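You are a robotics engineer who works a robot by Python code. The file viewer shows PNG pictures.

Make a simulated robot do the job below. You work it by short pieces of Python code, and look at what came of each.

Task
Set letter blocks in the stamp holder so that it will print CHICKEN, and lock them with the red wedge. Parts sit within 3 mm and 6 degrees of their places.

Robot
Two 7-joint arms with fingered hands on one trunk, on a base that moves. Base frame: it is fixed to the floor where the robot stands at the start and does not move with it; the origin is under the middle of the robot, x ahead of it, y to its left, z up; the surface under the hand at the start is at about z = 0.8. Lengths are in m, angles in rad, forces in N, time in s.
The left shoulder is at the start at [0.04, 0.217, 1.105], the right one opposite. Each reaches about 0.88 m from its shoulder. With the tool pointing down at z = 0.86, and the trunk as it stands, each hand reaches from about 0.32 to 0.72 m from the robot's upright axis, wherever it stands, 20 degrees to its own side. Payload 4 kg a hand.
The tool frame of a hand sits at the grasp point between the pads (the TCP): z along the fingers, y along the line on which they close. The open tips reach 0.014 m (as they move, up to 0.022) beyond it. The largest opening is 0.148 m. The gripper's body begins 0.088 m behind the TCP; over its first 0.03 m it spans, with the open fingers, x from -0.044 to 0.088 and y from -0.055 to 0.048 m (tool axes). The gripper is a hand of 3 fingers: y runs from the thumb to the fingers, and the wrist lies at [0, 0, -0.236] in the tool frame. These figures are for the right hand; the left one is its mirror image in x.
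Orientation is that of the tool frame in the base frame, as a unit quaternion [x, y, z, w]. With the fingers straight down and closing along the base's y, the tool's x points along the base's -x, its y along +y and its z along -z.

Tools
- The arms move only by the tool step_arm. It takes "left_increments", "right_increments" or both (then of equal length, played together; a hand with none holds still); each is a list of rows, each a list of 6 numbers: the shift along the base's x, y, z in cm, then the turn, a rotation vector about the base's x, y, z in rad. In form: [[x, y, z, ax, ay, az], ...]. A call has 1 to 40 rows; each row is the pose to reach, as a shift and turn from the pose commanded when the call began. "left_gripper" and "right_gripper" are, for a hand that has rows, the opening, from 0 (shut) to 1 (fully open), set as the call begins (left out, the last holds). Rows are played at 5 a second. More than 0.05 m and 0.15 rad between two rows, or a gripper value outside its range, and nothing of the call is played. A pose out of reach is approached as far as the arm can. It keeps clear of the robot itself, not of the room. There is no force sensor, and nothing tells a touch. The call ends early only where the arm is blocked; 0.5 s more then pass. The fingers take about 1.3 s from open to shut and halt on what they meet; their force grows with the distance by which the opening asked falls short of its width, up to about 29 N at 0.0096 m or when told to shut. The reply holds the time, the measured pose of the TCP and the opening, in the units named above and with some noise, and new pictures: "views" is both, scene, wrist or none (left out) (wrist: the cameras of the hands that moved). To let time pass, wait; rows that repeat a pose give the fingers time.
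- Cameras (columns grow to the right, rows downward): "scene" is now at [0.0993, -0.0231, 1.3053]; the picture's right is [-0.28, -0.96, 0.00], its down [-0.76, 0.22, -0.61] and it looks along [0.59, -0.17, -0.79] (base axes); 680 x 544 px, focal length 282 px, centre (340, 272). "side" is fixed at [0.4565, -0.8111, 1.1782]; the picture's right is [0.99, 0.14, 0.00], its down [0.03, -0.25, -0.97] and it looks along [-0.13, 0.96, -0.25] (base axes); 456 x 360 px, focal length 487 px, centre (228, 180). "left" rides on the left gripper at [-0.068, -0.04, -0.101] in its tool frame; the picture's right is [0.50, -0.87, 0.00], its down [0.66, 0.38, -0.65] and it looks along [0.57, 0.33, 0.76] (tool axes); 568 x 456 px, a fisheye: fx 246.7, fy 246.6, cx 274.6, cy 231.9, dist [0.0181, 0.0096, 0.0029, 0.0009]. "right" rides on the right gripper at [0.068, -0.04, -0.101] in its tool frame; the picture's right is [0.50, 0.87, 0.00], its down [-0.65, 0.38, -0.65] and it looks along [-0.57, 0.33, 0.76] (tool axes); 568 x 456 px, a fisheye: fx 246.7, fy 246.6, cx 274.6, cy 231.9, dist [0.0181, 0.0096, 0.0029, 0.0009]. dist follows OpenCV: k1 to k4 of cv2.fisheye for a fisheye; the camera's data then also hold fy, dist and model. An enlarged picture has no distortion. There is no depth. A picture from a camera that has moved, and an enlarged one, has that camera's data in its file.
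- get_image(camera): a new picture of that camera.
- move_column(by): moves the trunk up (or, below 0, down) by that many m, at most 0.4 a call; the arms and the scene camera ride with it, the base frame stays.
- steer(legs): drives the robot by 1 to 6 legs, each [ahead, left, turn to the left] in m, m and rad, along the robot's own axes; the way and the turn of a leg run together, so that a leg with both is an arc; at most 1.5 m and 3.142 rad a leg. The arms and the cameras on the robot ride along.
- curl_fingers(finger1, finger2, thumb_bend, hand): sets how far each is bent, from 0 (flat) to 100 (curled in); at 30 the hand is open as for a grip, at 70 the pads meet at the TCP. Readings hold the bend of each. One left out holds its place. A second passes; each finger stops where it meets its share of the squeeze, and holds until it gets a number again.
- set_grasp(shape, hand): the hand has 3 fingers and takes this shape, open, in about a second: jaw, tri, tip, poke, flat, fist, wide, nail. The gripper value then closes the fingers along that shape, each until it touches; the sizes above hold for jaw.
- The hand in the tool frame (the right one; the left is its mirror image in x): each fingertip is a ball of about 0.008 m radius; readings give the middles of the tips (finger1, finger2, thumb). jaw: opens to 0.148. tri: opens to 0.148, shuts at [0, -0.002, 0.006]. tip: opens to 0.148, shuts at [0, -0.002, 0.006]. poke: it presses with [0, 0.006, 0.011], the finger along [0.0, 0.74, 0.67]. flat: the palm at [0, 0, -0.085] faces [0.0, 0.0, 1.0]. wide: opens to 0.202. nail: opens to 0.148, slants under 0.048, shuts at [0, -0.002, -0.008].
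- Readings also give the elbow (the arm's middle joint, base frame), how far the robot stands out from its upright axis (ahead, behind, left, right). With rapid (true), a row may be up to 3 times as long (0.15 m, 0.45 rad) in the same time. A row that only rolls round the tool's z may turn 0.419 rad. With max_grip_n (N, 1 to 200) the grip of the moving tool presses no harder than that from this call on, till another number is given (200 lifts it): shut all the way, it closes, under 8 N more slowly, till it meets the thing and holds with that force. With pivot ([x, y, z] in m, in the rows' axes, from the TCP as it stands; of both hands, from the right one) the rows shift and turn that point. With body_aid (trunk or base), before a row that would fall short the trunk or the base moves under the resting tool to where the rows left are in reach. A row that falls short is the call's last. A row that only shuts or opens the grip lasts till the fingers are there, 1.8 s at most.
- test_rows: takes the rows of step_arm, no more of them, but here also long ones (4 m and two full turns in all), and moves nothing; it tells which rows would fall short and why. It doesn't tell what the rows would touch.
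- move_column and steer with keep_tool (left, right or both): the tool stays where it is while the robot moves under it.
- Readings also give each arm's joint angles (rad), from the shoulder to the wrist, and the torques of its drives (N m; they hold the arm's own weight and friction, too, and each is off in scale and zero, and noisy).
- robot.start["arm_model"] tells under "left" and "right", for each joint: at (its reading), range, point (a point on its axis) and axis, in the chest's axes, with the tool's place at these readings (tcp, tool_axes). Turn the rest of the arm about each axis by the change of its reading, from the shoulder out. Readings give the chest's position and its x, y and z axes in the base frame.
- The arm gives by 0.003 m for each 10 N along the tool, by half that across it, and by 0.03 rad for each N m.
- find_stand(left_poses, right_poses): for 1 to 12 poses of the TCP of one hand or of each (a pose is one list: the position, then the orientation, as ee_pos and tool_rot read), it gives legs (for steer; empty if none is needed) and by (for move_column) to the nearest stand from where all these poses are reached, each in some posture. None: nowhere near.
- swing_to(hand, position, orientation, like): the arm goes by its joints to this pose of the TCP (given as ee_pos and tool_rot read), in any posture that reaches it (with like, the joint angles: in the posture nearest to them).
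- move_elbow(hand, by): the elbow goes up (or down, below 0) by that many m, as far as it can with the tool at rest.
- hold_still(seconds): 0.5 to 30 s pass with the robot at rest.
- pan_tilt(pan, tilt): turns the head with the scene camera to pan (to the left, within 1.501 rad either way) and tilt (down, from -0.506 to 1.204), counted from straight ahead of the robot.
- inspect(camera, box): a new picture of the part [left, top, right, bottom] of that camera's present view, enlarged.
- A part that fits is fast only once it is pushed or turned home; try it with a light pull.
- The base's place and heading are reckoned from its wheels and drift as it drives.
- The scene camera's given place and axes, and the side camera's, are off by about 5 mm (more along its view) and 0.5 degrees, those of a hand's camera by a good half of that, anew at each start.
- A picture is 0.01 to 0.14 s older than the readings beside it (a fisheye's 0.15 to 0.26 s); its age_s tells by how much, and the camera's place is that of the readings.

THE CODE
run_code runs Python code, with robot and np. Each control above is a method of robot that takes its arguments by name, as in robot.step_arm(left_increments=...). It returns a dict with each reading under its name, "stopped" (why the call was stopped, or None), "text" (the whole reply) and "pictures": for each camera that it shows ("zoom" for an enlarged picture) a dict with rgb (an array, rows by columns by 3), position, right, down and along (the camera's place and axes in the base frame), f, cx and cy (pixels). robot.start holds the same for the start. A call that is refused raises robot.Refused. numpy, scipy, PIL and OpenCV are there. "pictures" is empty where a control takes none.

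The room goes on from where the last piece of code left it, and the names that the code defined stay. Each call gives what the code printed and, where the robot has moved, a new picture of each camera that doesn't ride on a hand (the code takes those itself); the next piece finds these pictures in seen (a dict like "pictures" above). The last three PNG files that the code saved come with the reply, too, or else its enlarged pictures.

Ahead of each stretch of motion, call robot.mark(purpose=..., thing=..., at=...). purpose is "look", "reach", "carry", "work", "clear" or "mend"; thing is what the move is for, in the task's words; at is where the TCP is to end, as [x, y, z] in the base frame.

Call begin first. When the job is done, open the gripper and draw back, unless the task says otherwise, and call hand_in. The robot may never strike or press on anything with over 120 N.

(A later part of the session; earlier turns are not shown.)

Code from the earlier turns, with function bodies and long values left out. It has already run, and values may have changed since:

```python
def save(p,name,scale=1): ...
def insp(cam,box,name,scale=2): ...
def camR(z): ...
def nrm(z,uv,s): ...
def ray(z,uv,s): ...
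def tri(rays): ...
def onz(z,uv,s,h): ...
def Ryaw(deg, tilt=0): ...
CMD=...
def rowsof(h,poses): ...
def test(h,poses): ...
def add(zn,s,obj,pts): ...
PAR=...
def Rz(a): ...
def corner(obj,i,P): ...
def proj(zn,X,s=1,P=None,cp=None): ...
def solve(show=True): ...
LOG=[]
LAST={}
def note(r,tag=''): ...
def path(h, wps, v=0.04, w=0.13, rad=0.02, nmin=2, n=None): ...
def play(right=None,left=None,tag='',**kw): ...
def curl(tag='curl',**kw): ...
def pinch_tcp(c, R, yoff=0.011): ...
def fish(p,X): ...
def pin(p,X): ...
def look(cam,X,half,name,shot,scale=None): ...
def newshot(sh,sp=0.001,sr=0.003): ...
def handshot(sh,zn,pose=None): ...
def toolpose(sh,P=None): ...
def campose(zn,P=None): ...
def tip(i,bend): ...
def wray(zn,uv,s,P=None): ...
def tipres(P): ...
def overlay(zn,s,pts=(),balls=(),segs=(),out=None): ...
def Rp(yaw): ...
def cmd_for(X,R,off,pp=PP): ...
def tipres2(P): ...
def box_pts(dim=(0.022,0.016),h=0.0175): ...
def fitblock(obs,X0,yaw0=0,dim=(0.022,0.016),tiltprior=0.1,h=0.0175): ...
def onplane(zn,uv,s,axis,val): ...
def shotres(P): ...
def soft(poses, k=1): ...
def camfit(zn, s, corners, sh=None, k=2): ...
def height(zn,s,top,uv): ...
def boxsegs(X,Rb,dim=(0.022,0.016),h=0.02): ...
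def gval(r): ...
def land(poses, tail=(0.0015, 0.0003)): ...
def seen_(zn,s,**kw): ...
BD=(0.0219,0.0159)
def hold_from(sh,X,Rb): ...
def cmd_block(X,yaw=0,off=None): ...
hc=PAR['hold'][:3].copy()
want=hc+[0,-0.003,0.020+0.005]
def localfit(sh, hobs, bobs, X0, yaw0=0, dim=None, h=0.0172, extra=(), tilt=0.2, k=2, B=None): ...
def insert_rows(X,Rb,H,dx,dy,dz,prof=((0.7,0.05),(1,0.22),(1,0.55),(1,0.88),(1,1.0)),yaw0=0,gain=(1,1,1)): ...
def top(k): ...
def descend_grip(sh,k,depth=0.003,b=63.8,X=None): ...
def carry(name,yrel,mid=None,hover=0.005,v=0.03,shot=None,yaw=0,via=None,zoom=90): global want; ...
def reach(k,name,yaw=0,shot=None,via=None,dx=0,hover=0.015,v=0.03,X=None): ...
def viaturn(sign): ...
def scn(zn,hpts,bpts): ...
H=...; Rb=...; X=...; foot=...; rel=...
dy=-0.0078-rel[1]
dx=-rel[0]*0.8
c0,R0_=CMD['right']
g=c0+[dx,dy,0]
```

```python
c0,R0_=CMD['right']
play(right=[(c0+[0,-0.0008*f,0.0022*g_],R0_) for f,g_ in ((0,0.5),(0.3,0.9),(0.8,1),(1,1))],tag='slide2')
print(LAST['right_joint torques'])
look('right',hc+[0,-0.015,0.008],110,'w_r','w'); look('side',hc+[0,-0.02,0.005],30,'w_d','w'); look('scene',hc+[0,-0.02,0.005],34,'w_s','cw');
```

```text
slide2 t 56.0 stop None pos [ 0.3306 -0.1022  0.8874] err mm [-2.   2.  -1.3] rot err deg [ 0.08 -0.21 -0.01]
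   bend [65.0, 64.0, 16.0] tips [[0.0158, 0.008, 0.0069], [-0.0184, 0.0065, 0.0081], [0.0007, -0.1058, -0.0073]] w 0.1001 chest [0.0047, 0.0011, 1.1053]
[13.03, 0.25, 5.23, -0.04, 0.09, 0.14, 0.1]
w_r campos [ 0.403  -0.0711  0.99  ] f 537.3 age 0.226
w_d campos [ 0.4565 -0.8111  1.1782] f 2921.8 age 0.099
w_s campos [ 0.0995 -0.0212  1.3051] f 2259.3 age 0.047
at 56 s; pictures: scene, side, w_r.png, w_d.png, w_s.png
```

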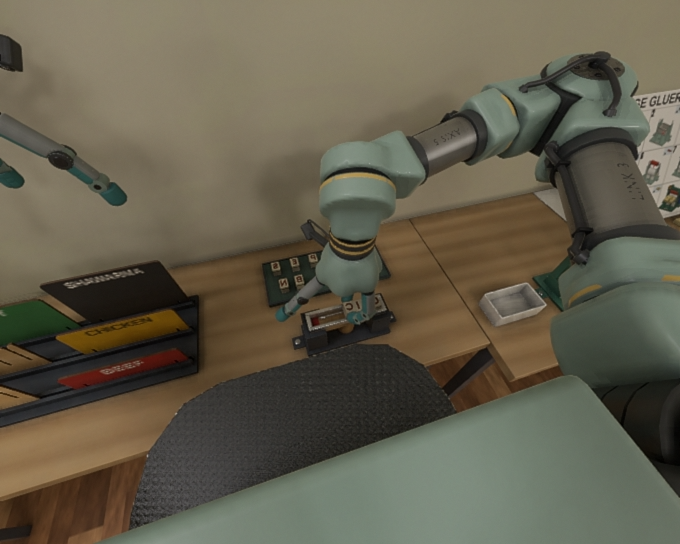

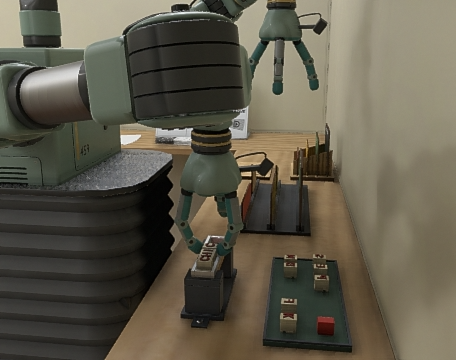

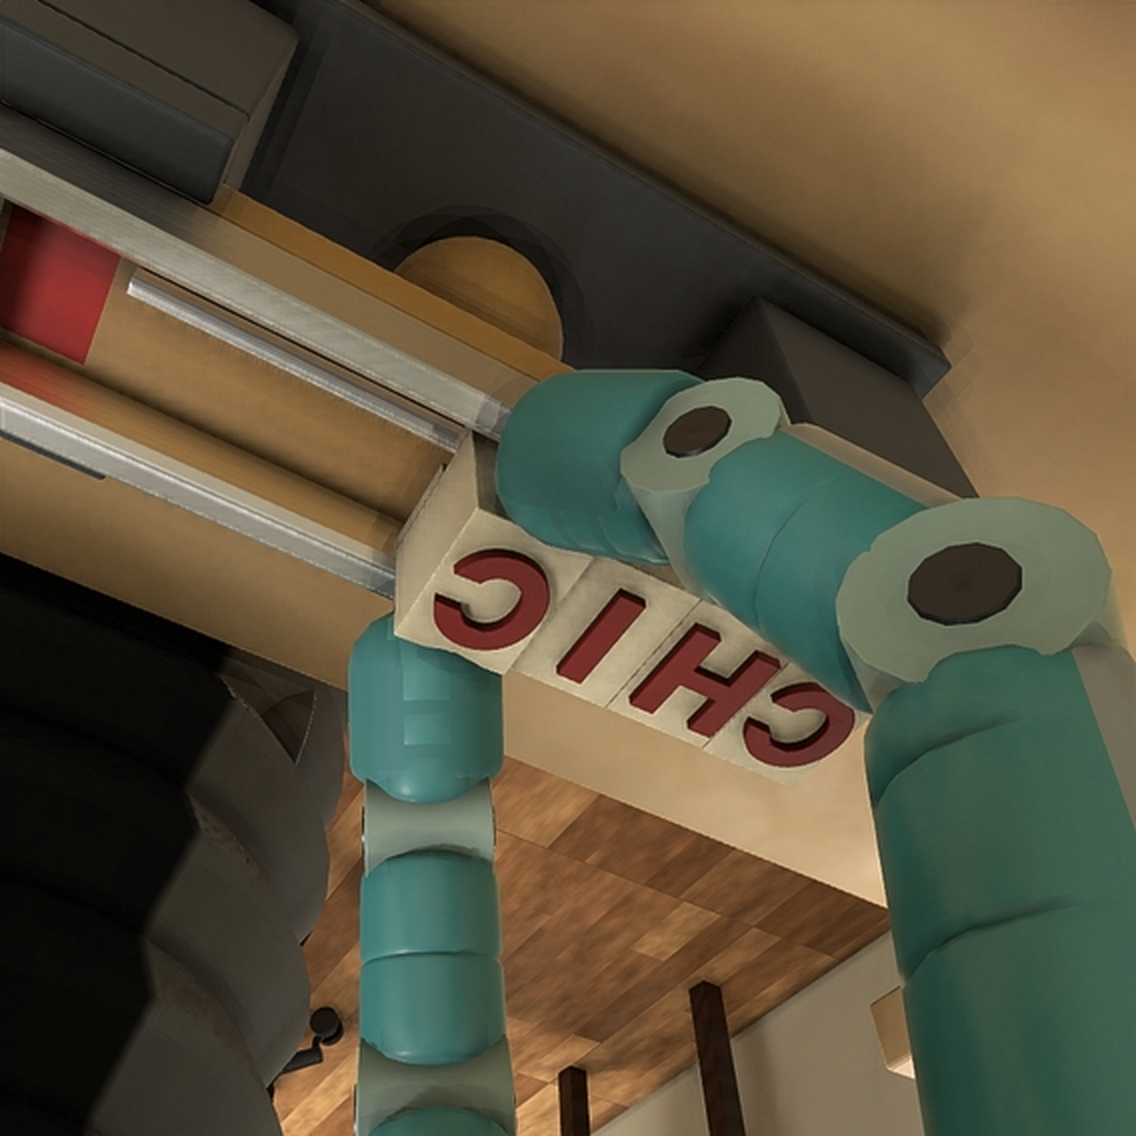

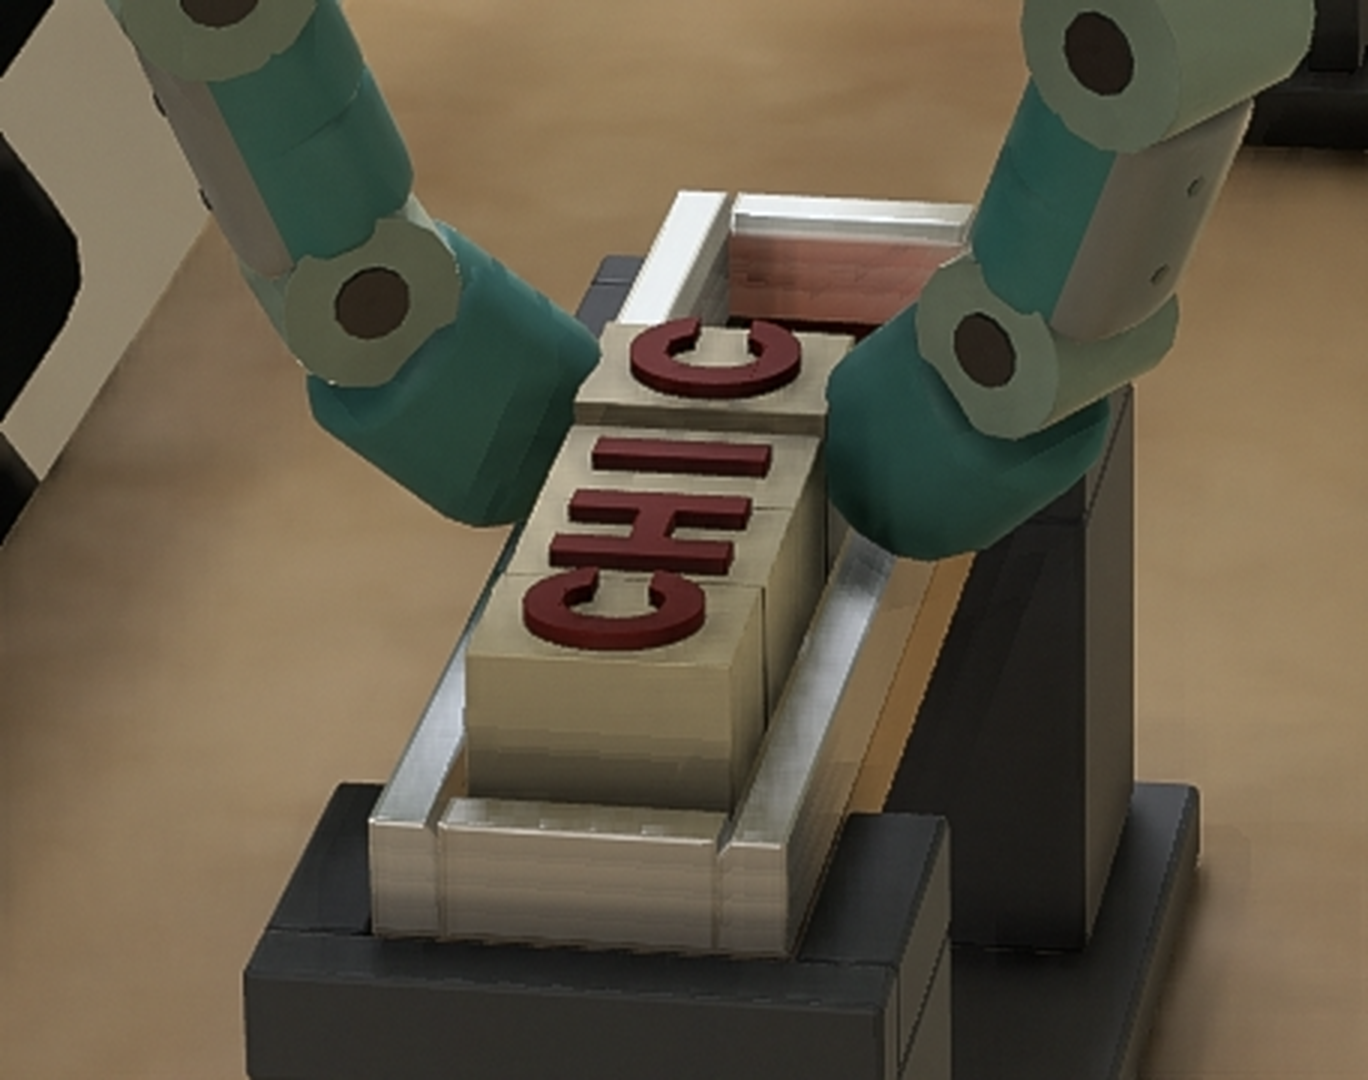

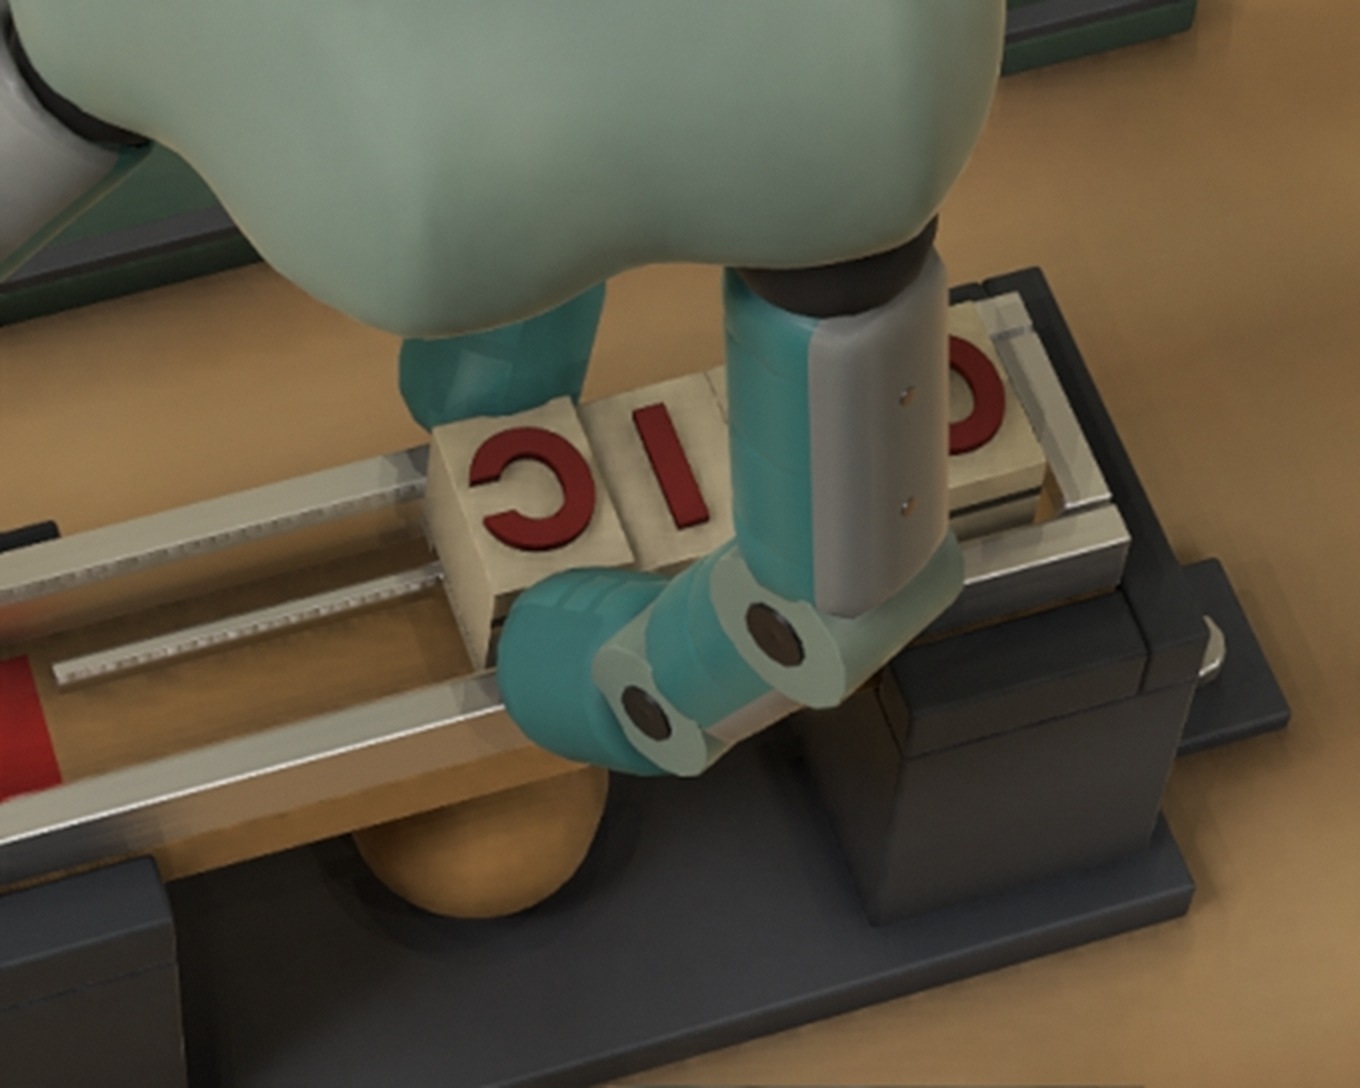

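```python
c0,R0_=CMD['right']
play(right=[(c0+[0,-0.0033*f,0.0007*min(1,2*f)],R0_) for f in (0.3,0.7,1,1)],tag='slide3')
print(LAST['right_joint torques'])
look('side',hc+[0,-0.02,0.005],30,'x_d','x'); look('scene',hc+[0,-0.02,0.005],34,'x_s','cx');
```

```text
slide3 t 57.4 stop None pos [ 0.3311 -0.1067  0.89  ] err mm [-1.5  0.8  0.6] rot err deg [ 0.09 -0.21 -0.01]
   bend [61.0, 64.0, 16.0] tips [[0.0197, 0.0157, 0.0053], [-0.0148, 0.0126, 0.0033], [0.0007, -0.1058, -0.0073]] w 0.1091 chest [0.0045, 0.0011, 1.1053]
[14.0, -0.51, 5.69, -0.75, -0.29, 0.18, 0.05]
x_d campos [ 0.4565 -0.8111  1.1782] f 2921.8 age 0.1
x_s campos [ 0.0993 -0.0211  1.3051] f 2259.3 age 0.048
at 57 s; pictures: scene, side, x_d.png, x_s.png
```

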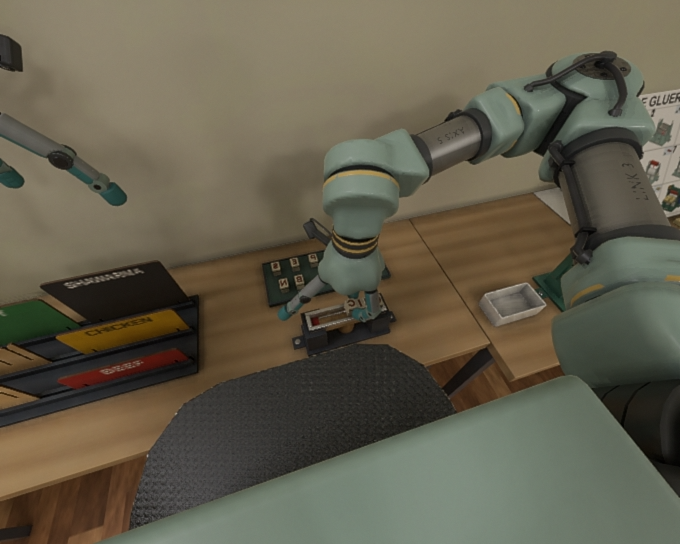

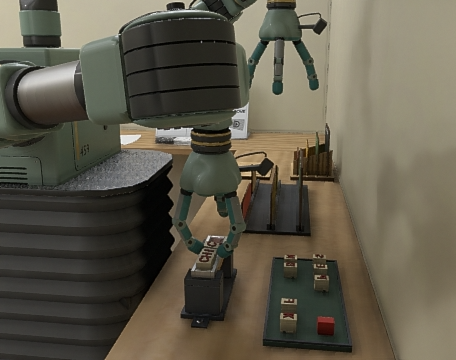

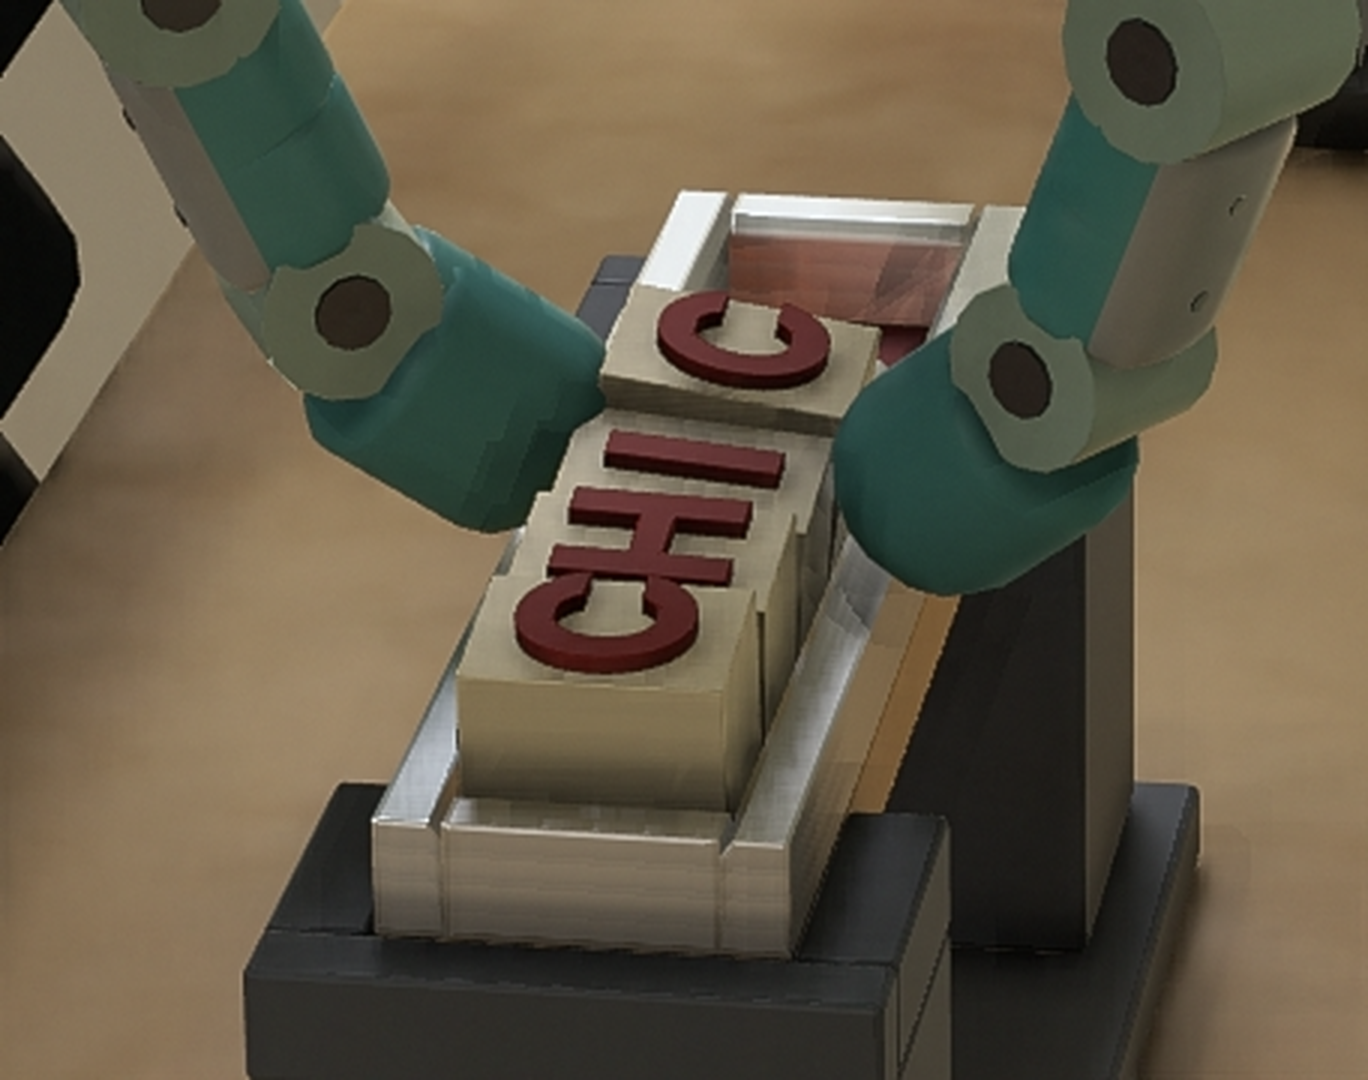

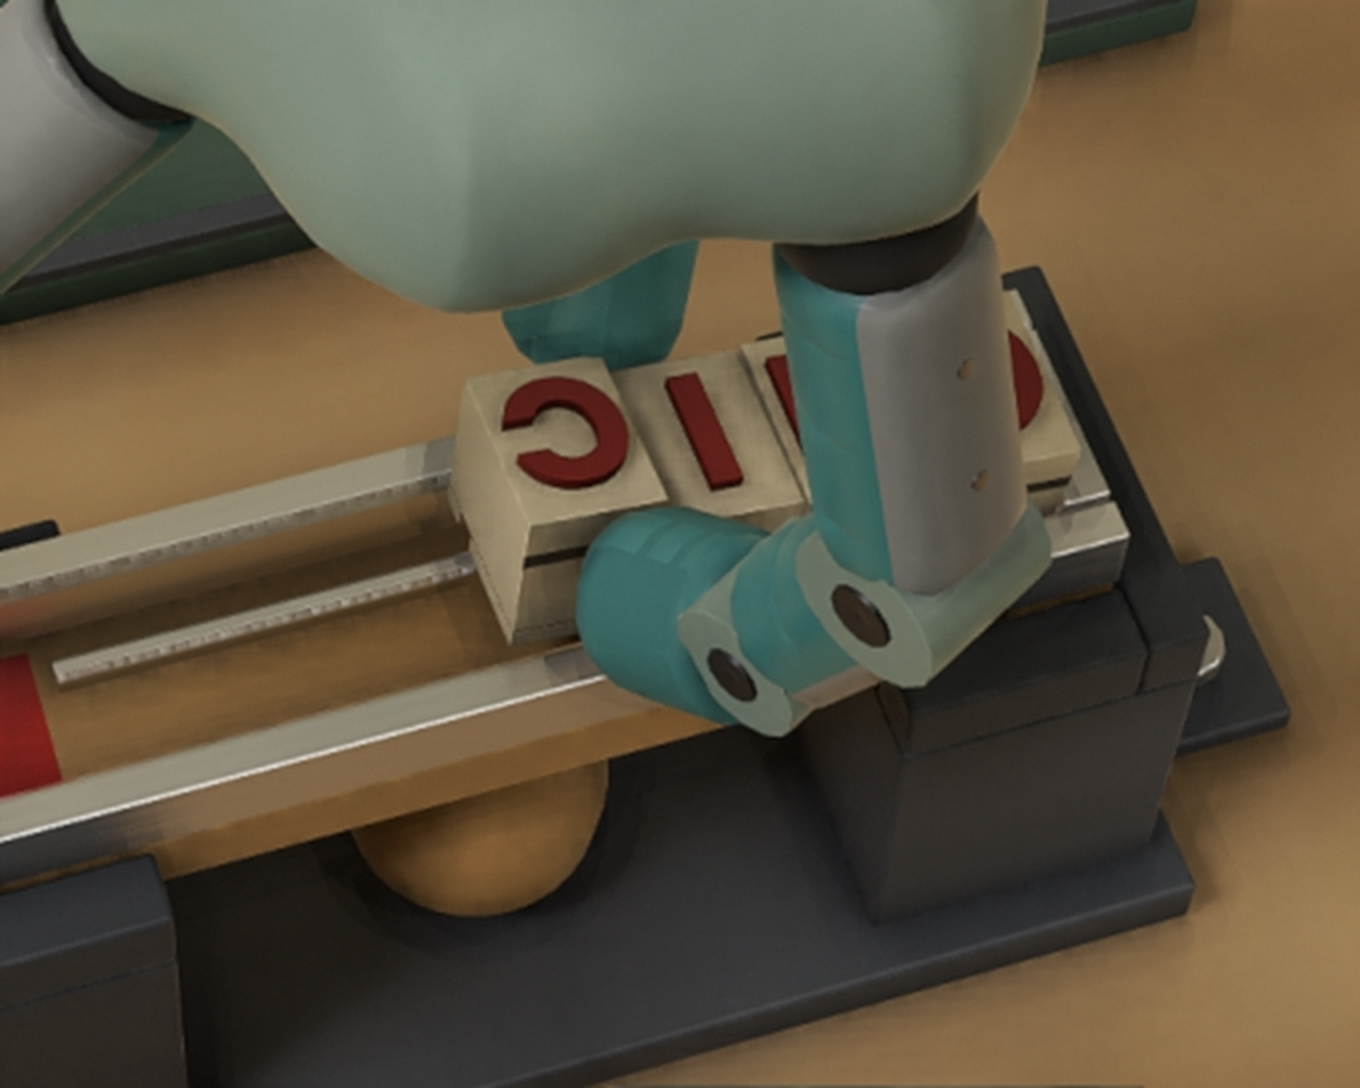

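```python
look('right',hc+[0,-0.015,0.008],75,'x_r','x');
Pq=dict(PAR)
print([ (np.array(uv)-proj('x_d',corner('hold',i,PAR),3)).round(0) for i,uv in {2:(372,820),1:(790,845),3:(680,191)}.items()])
H=PAR['hold']+[0,-0.0008,0,0]
so=scn('x_s',{1:(1018,292),2:(1129,538)},{0:(466,379),1:(601,358),2:(668,501),3:(529,525),7:(511,643)})
X,Rb=fitblock([('x_d',3,{0:(881,327),2:(599,373),3:(634,287)}),so],hc+[0,-0.008,0.015],dim=BD,h=0.0172,tiltprior=0.5); print((X-H[:3])*1000,(X+Rb.apply([[0.011,0,-0.02],[-0.011,0,-0.02]])-H[:3])*1000)
```

```text
x_r campos [ 0.4033 -0.0744  0.9923] f 862.5 age 0.227
[array([3., 1.]), array([3., 2.]), array([2., 2.])]
scene shift [-5.8266  0.158 ]
block top [ 0.3327 -0.114   0.8887] rot deg [7.8 9.2 0.2] sd mm/deg [0.08 0.1  0.1 ] [0.6 0.5 0.4] res [-2.  4. -1.  2. -1. -4. -2.  2. -1. -1.  1.  2. -0.  3.  1. -9.]
[  3.1968 -10.0742  17.1839] [[ 10.855   -7.2103  -4.1269]
 [-10.8609  -7.5122  -0.6155]]
at 57 s; pictures: x_r.png
```

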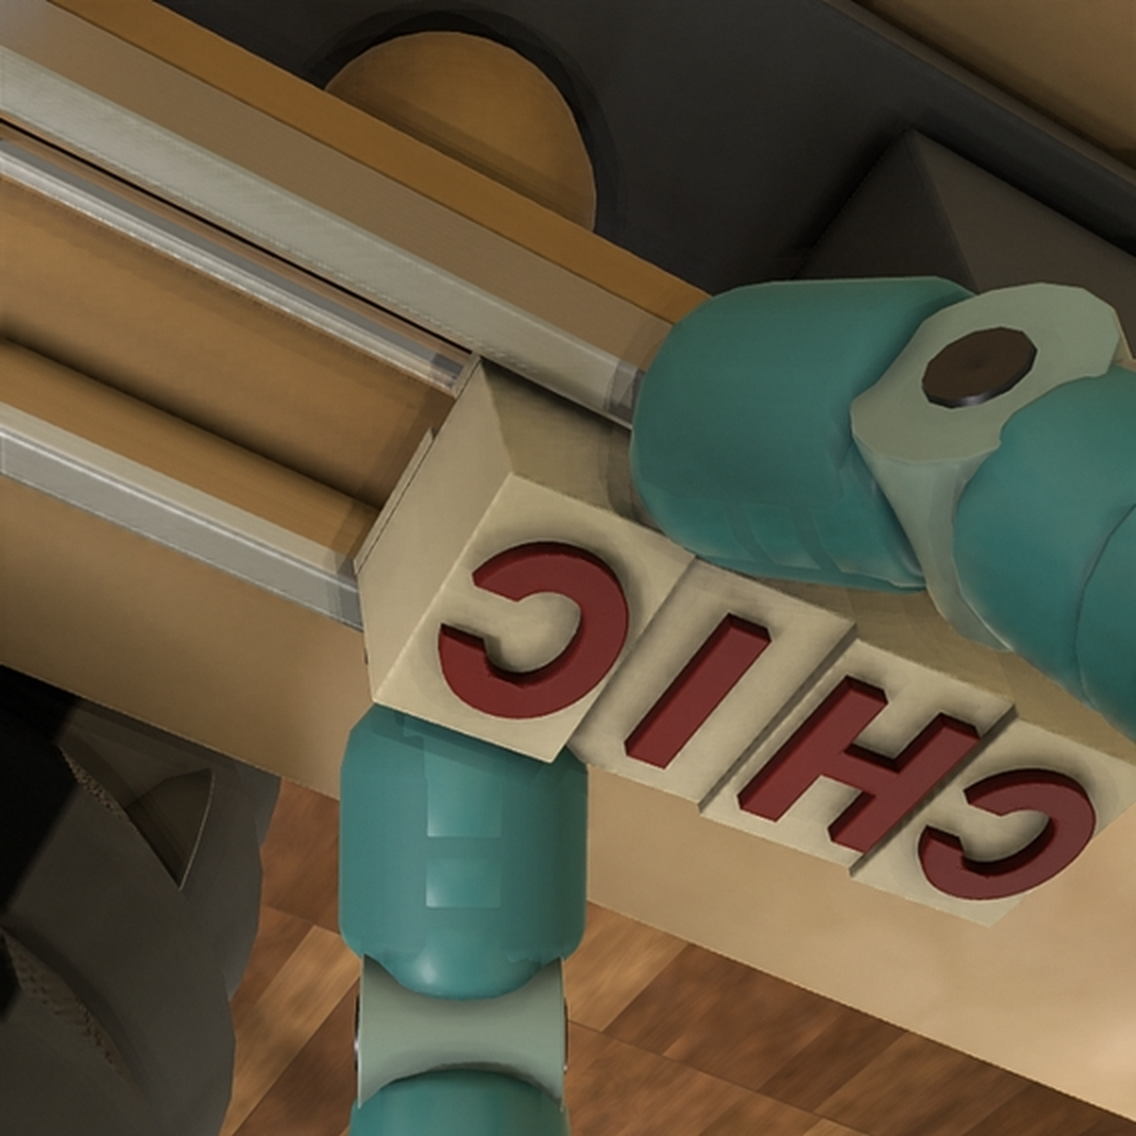

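```python
c0,R0_=CMD['right']; d=np.array([-0.0025,0.0035,-0.0037])
robot.mark(purpose='mend',thing='second letter block C',at=list(map(float,c0+d)))
play(right=[(c0+d*[f,f,g_],R0_) for f,g_ in ((0.35,0.2),(0.7,0.55),(1,0.9),(1,1))],tag='ease')
print(LAST['right_joint torques'])
look('right',hc+[0,-0.015,0.008],75,'y_r','y');look('side',hc+[0,-0.02,0.005],30,'y_d','y'); look('scene',hc+[0,-0.02,0.005],34,'y_s','cy');
```

```text
ease t 59.1 stop None pos [ 0.3287 -0.1021  0.888 ] err mm [-1.4  1.9  2.3] rot err deg [-0.15 -0.2  -0.12]
   bend [65.0, 65.0, 16.0] tips [[0.0182, 0.0052, 0.0063], [-0.017, 0.0056, 0.005], [0.0007, -0.1058, -0.0073]] w 0.0989 chest [0.0043, -0.001, 1.1042]
[10.64, -0.96, 4.64, -0.26, 0.05, -0.76, -0.03]
y_r campos [ 0.4014 -0.0716  0.9883] f 857.3 age 0.251
y_d campos [ 0.4565 -0.8111  1.1782] f 2921.8 age 0.091
y_s campos [ 0.0994 -0.0211  1.3051] f 2259.3 age 0.039
at 60 s; pictures: scene, side, y_r.png, y_d.png, y_s.png
```

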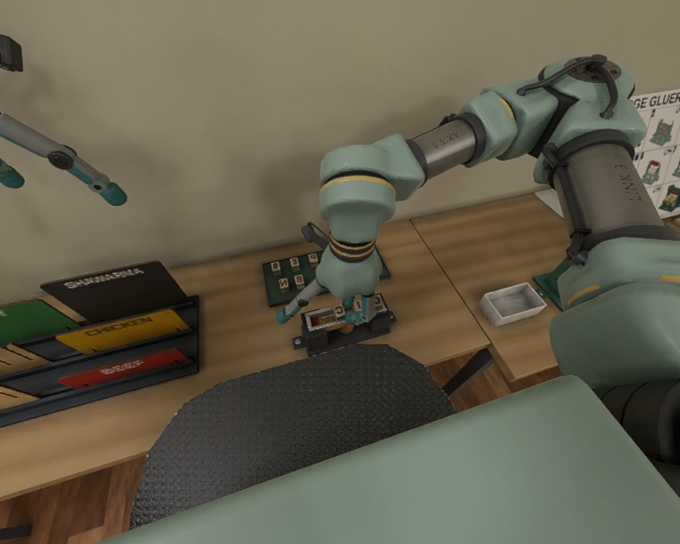

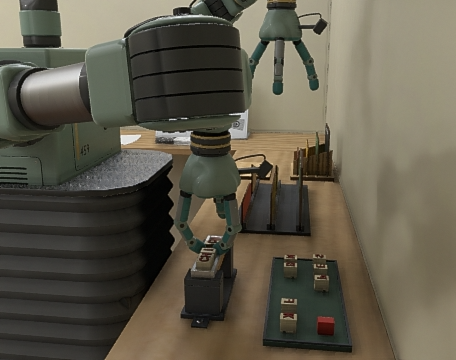

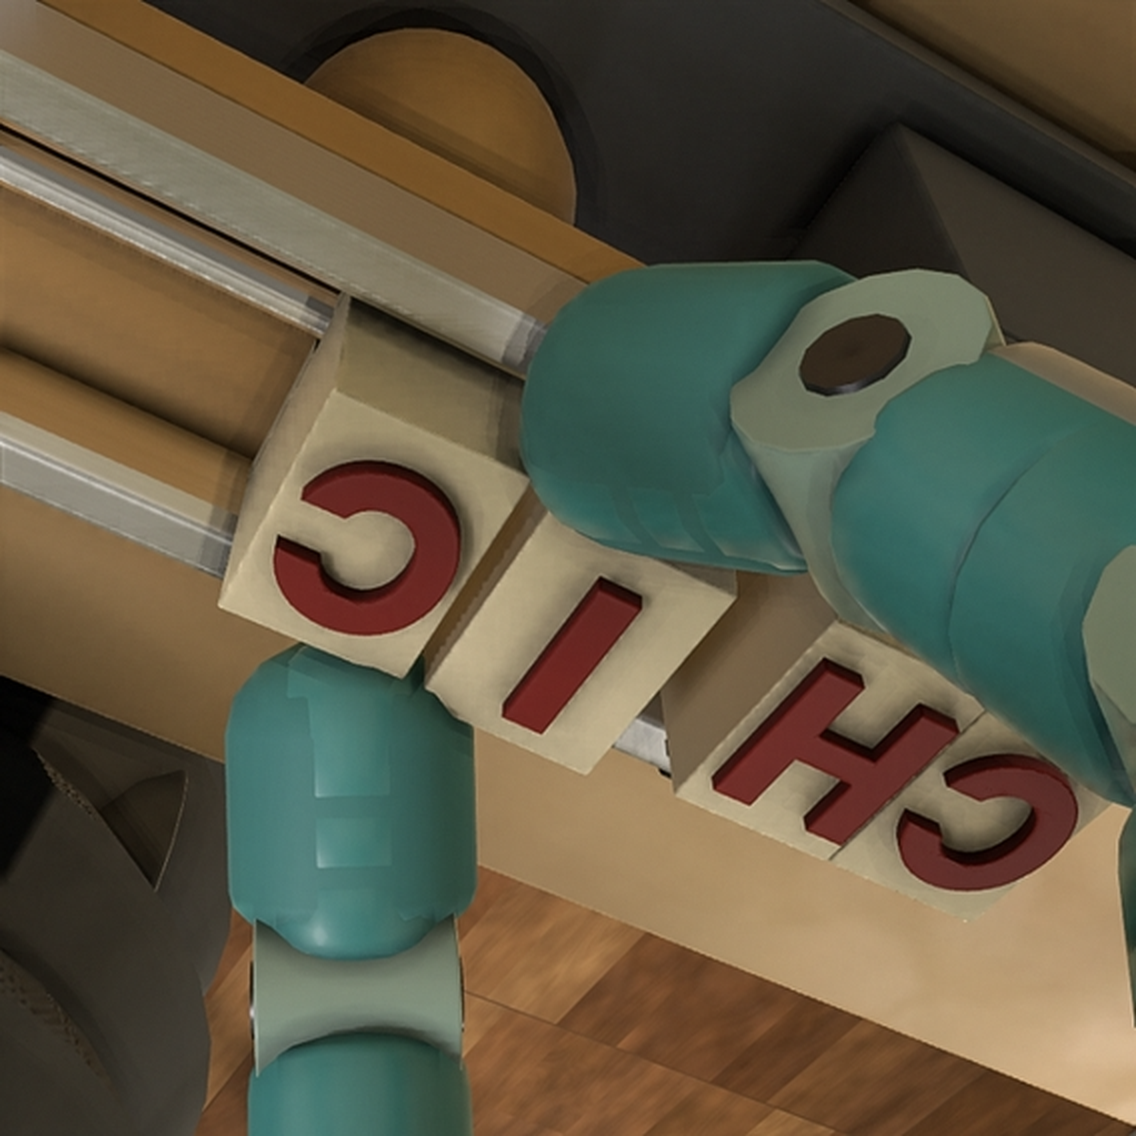

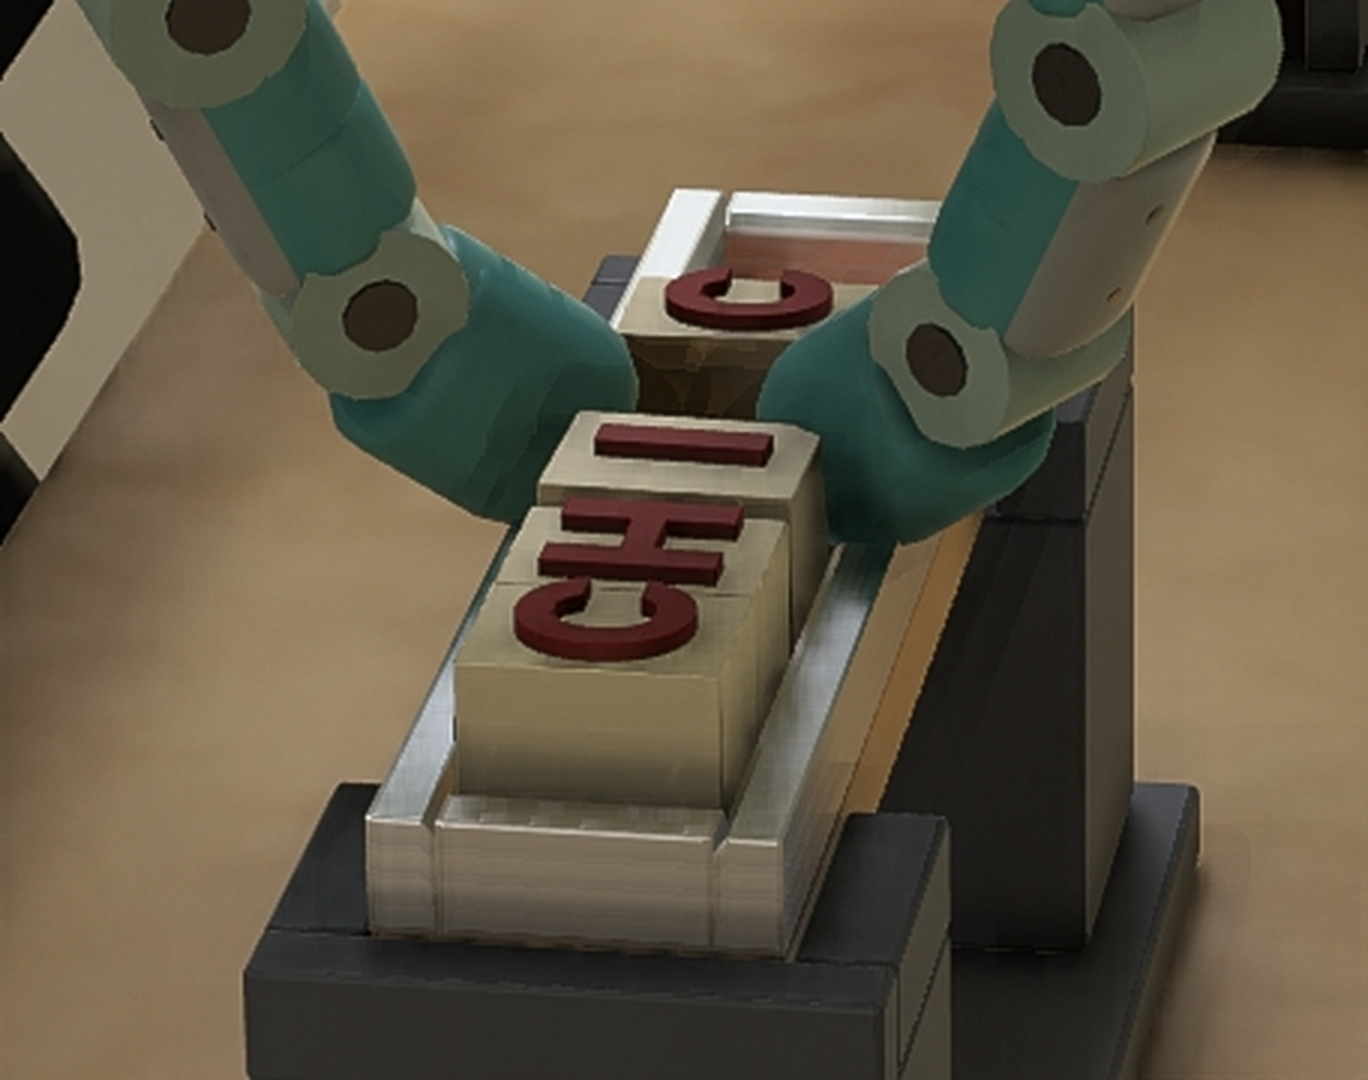

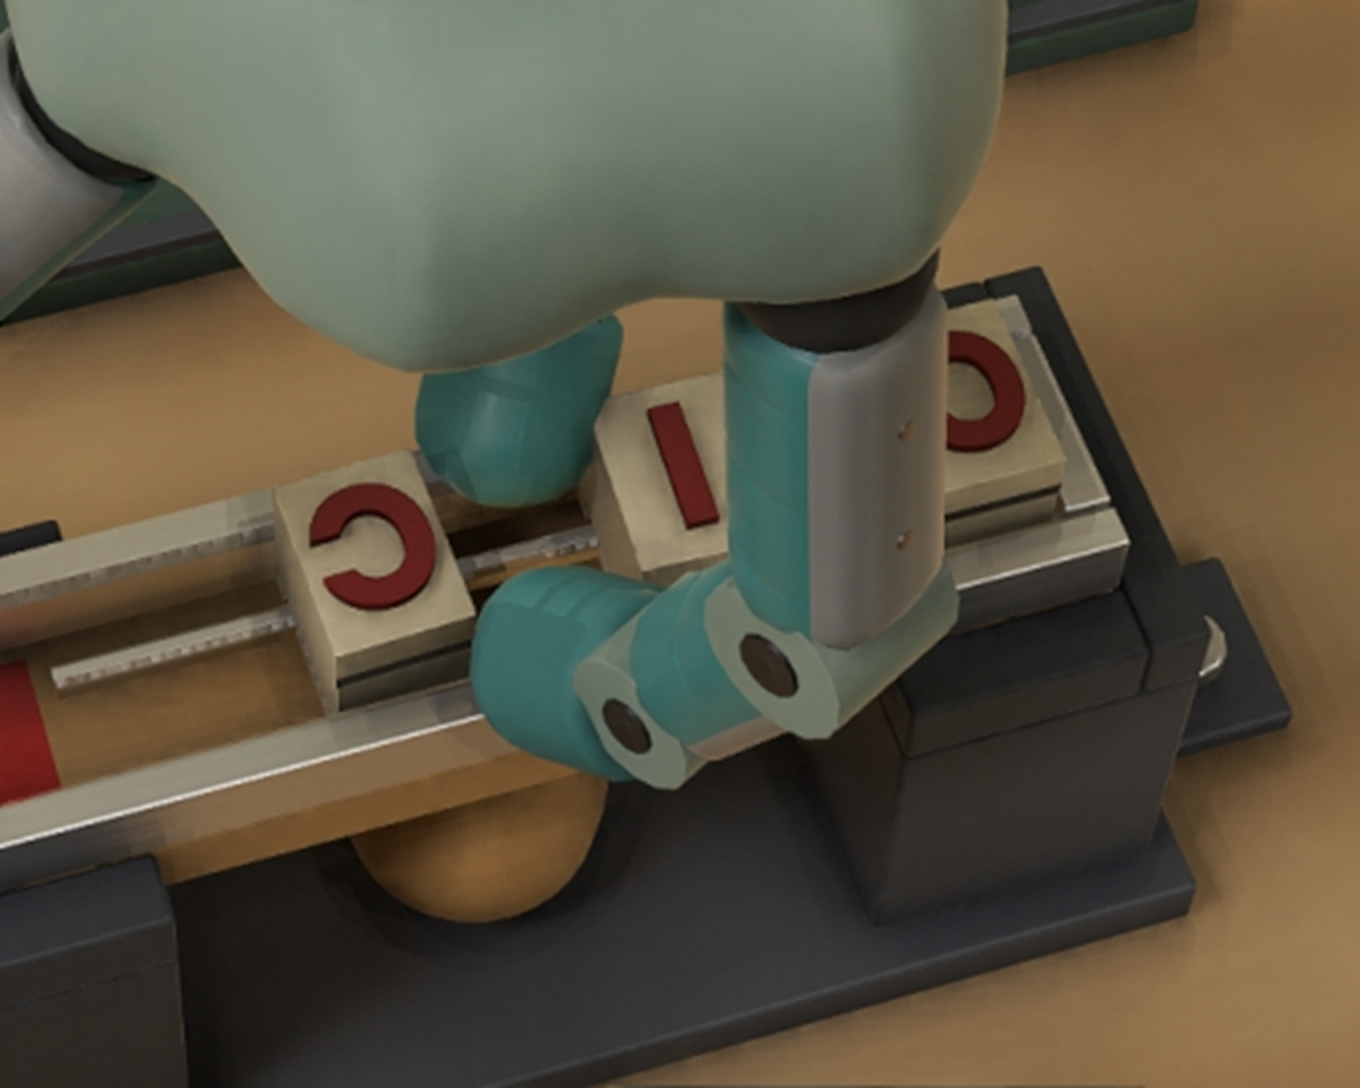

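```python
robot.mark(purpose='clear',thing='second letter block C',at=list(map(float,CMD['right'][0]+[0,0,0.03])))
curl(finger1=61,finger2=61)
print(LAST['right_joint torques'])
look('right',hc+[0,-0.015,0.008],75,'z_r','z');look('side',hc+[0,-0.02,0.005],30,'z_d','z'); look('scene',hc+[0,-0.02,0.005],34,'z_s','cz');
```

```text
curl t 61.0 stop None pos [ 0.3295 -0.1016  0.8856] err mm [-0.6  2.4 -0.1] rot err deg [ 0.09  0.14 -0.  ]
   bend [61.0, 61.0, 16.0] tips [[0.0217, 0.0129, 0.0068], [-0.0222, 0.0123, 0.0056], [0.0007, -0.1058, -0.0073]] w 0.1064 chest [0.0055, 0.0008, 1.1036]
[13.69, -0.62, 5.78, -0.04, 0.14, 0.0, 0.04]
z_r campos [ 0.4012 -0.0707  0.986 ] f 856.6 age 0.235
z_d campos [ 0.4565 -0.8111  1.1782] f 2921.8 age 0.075
z_s campos [ 0.0997 -0.0215  1.3051] f 2259.3 age 0.023
at 61 s; pictures: scene, side, z_r.png, z_d.png, z_s.png
```

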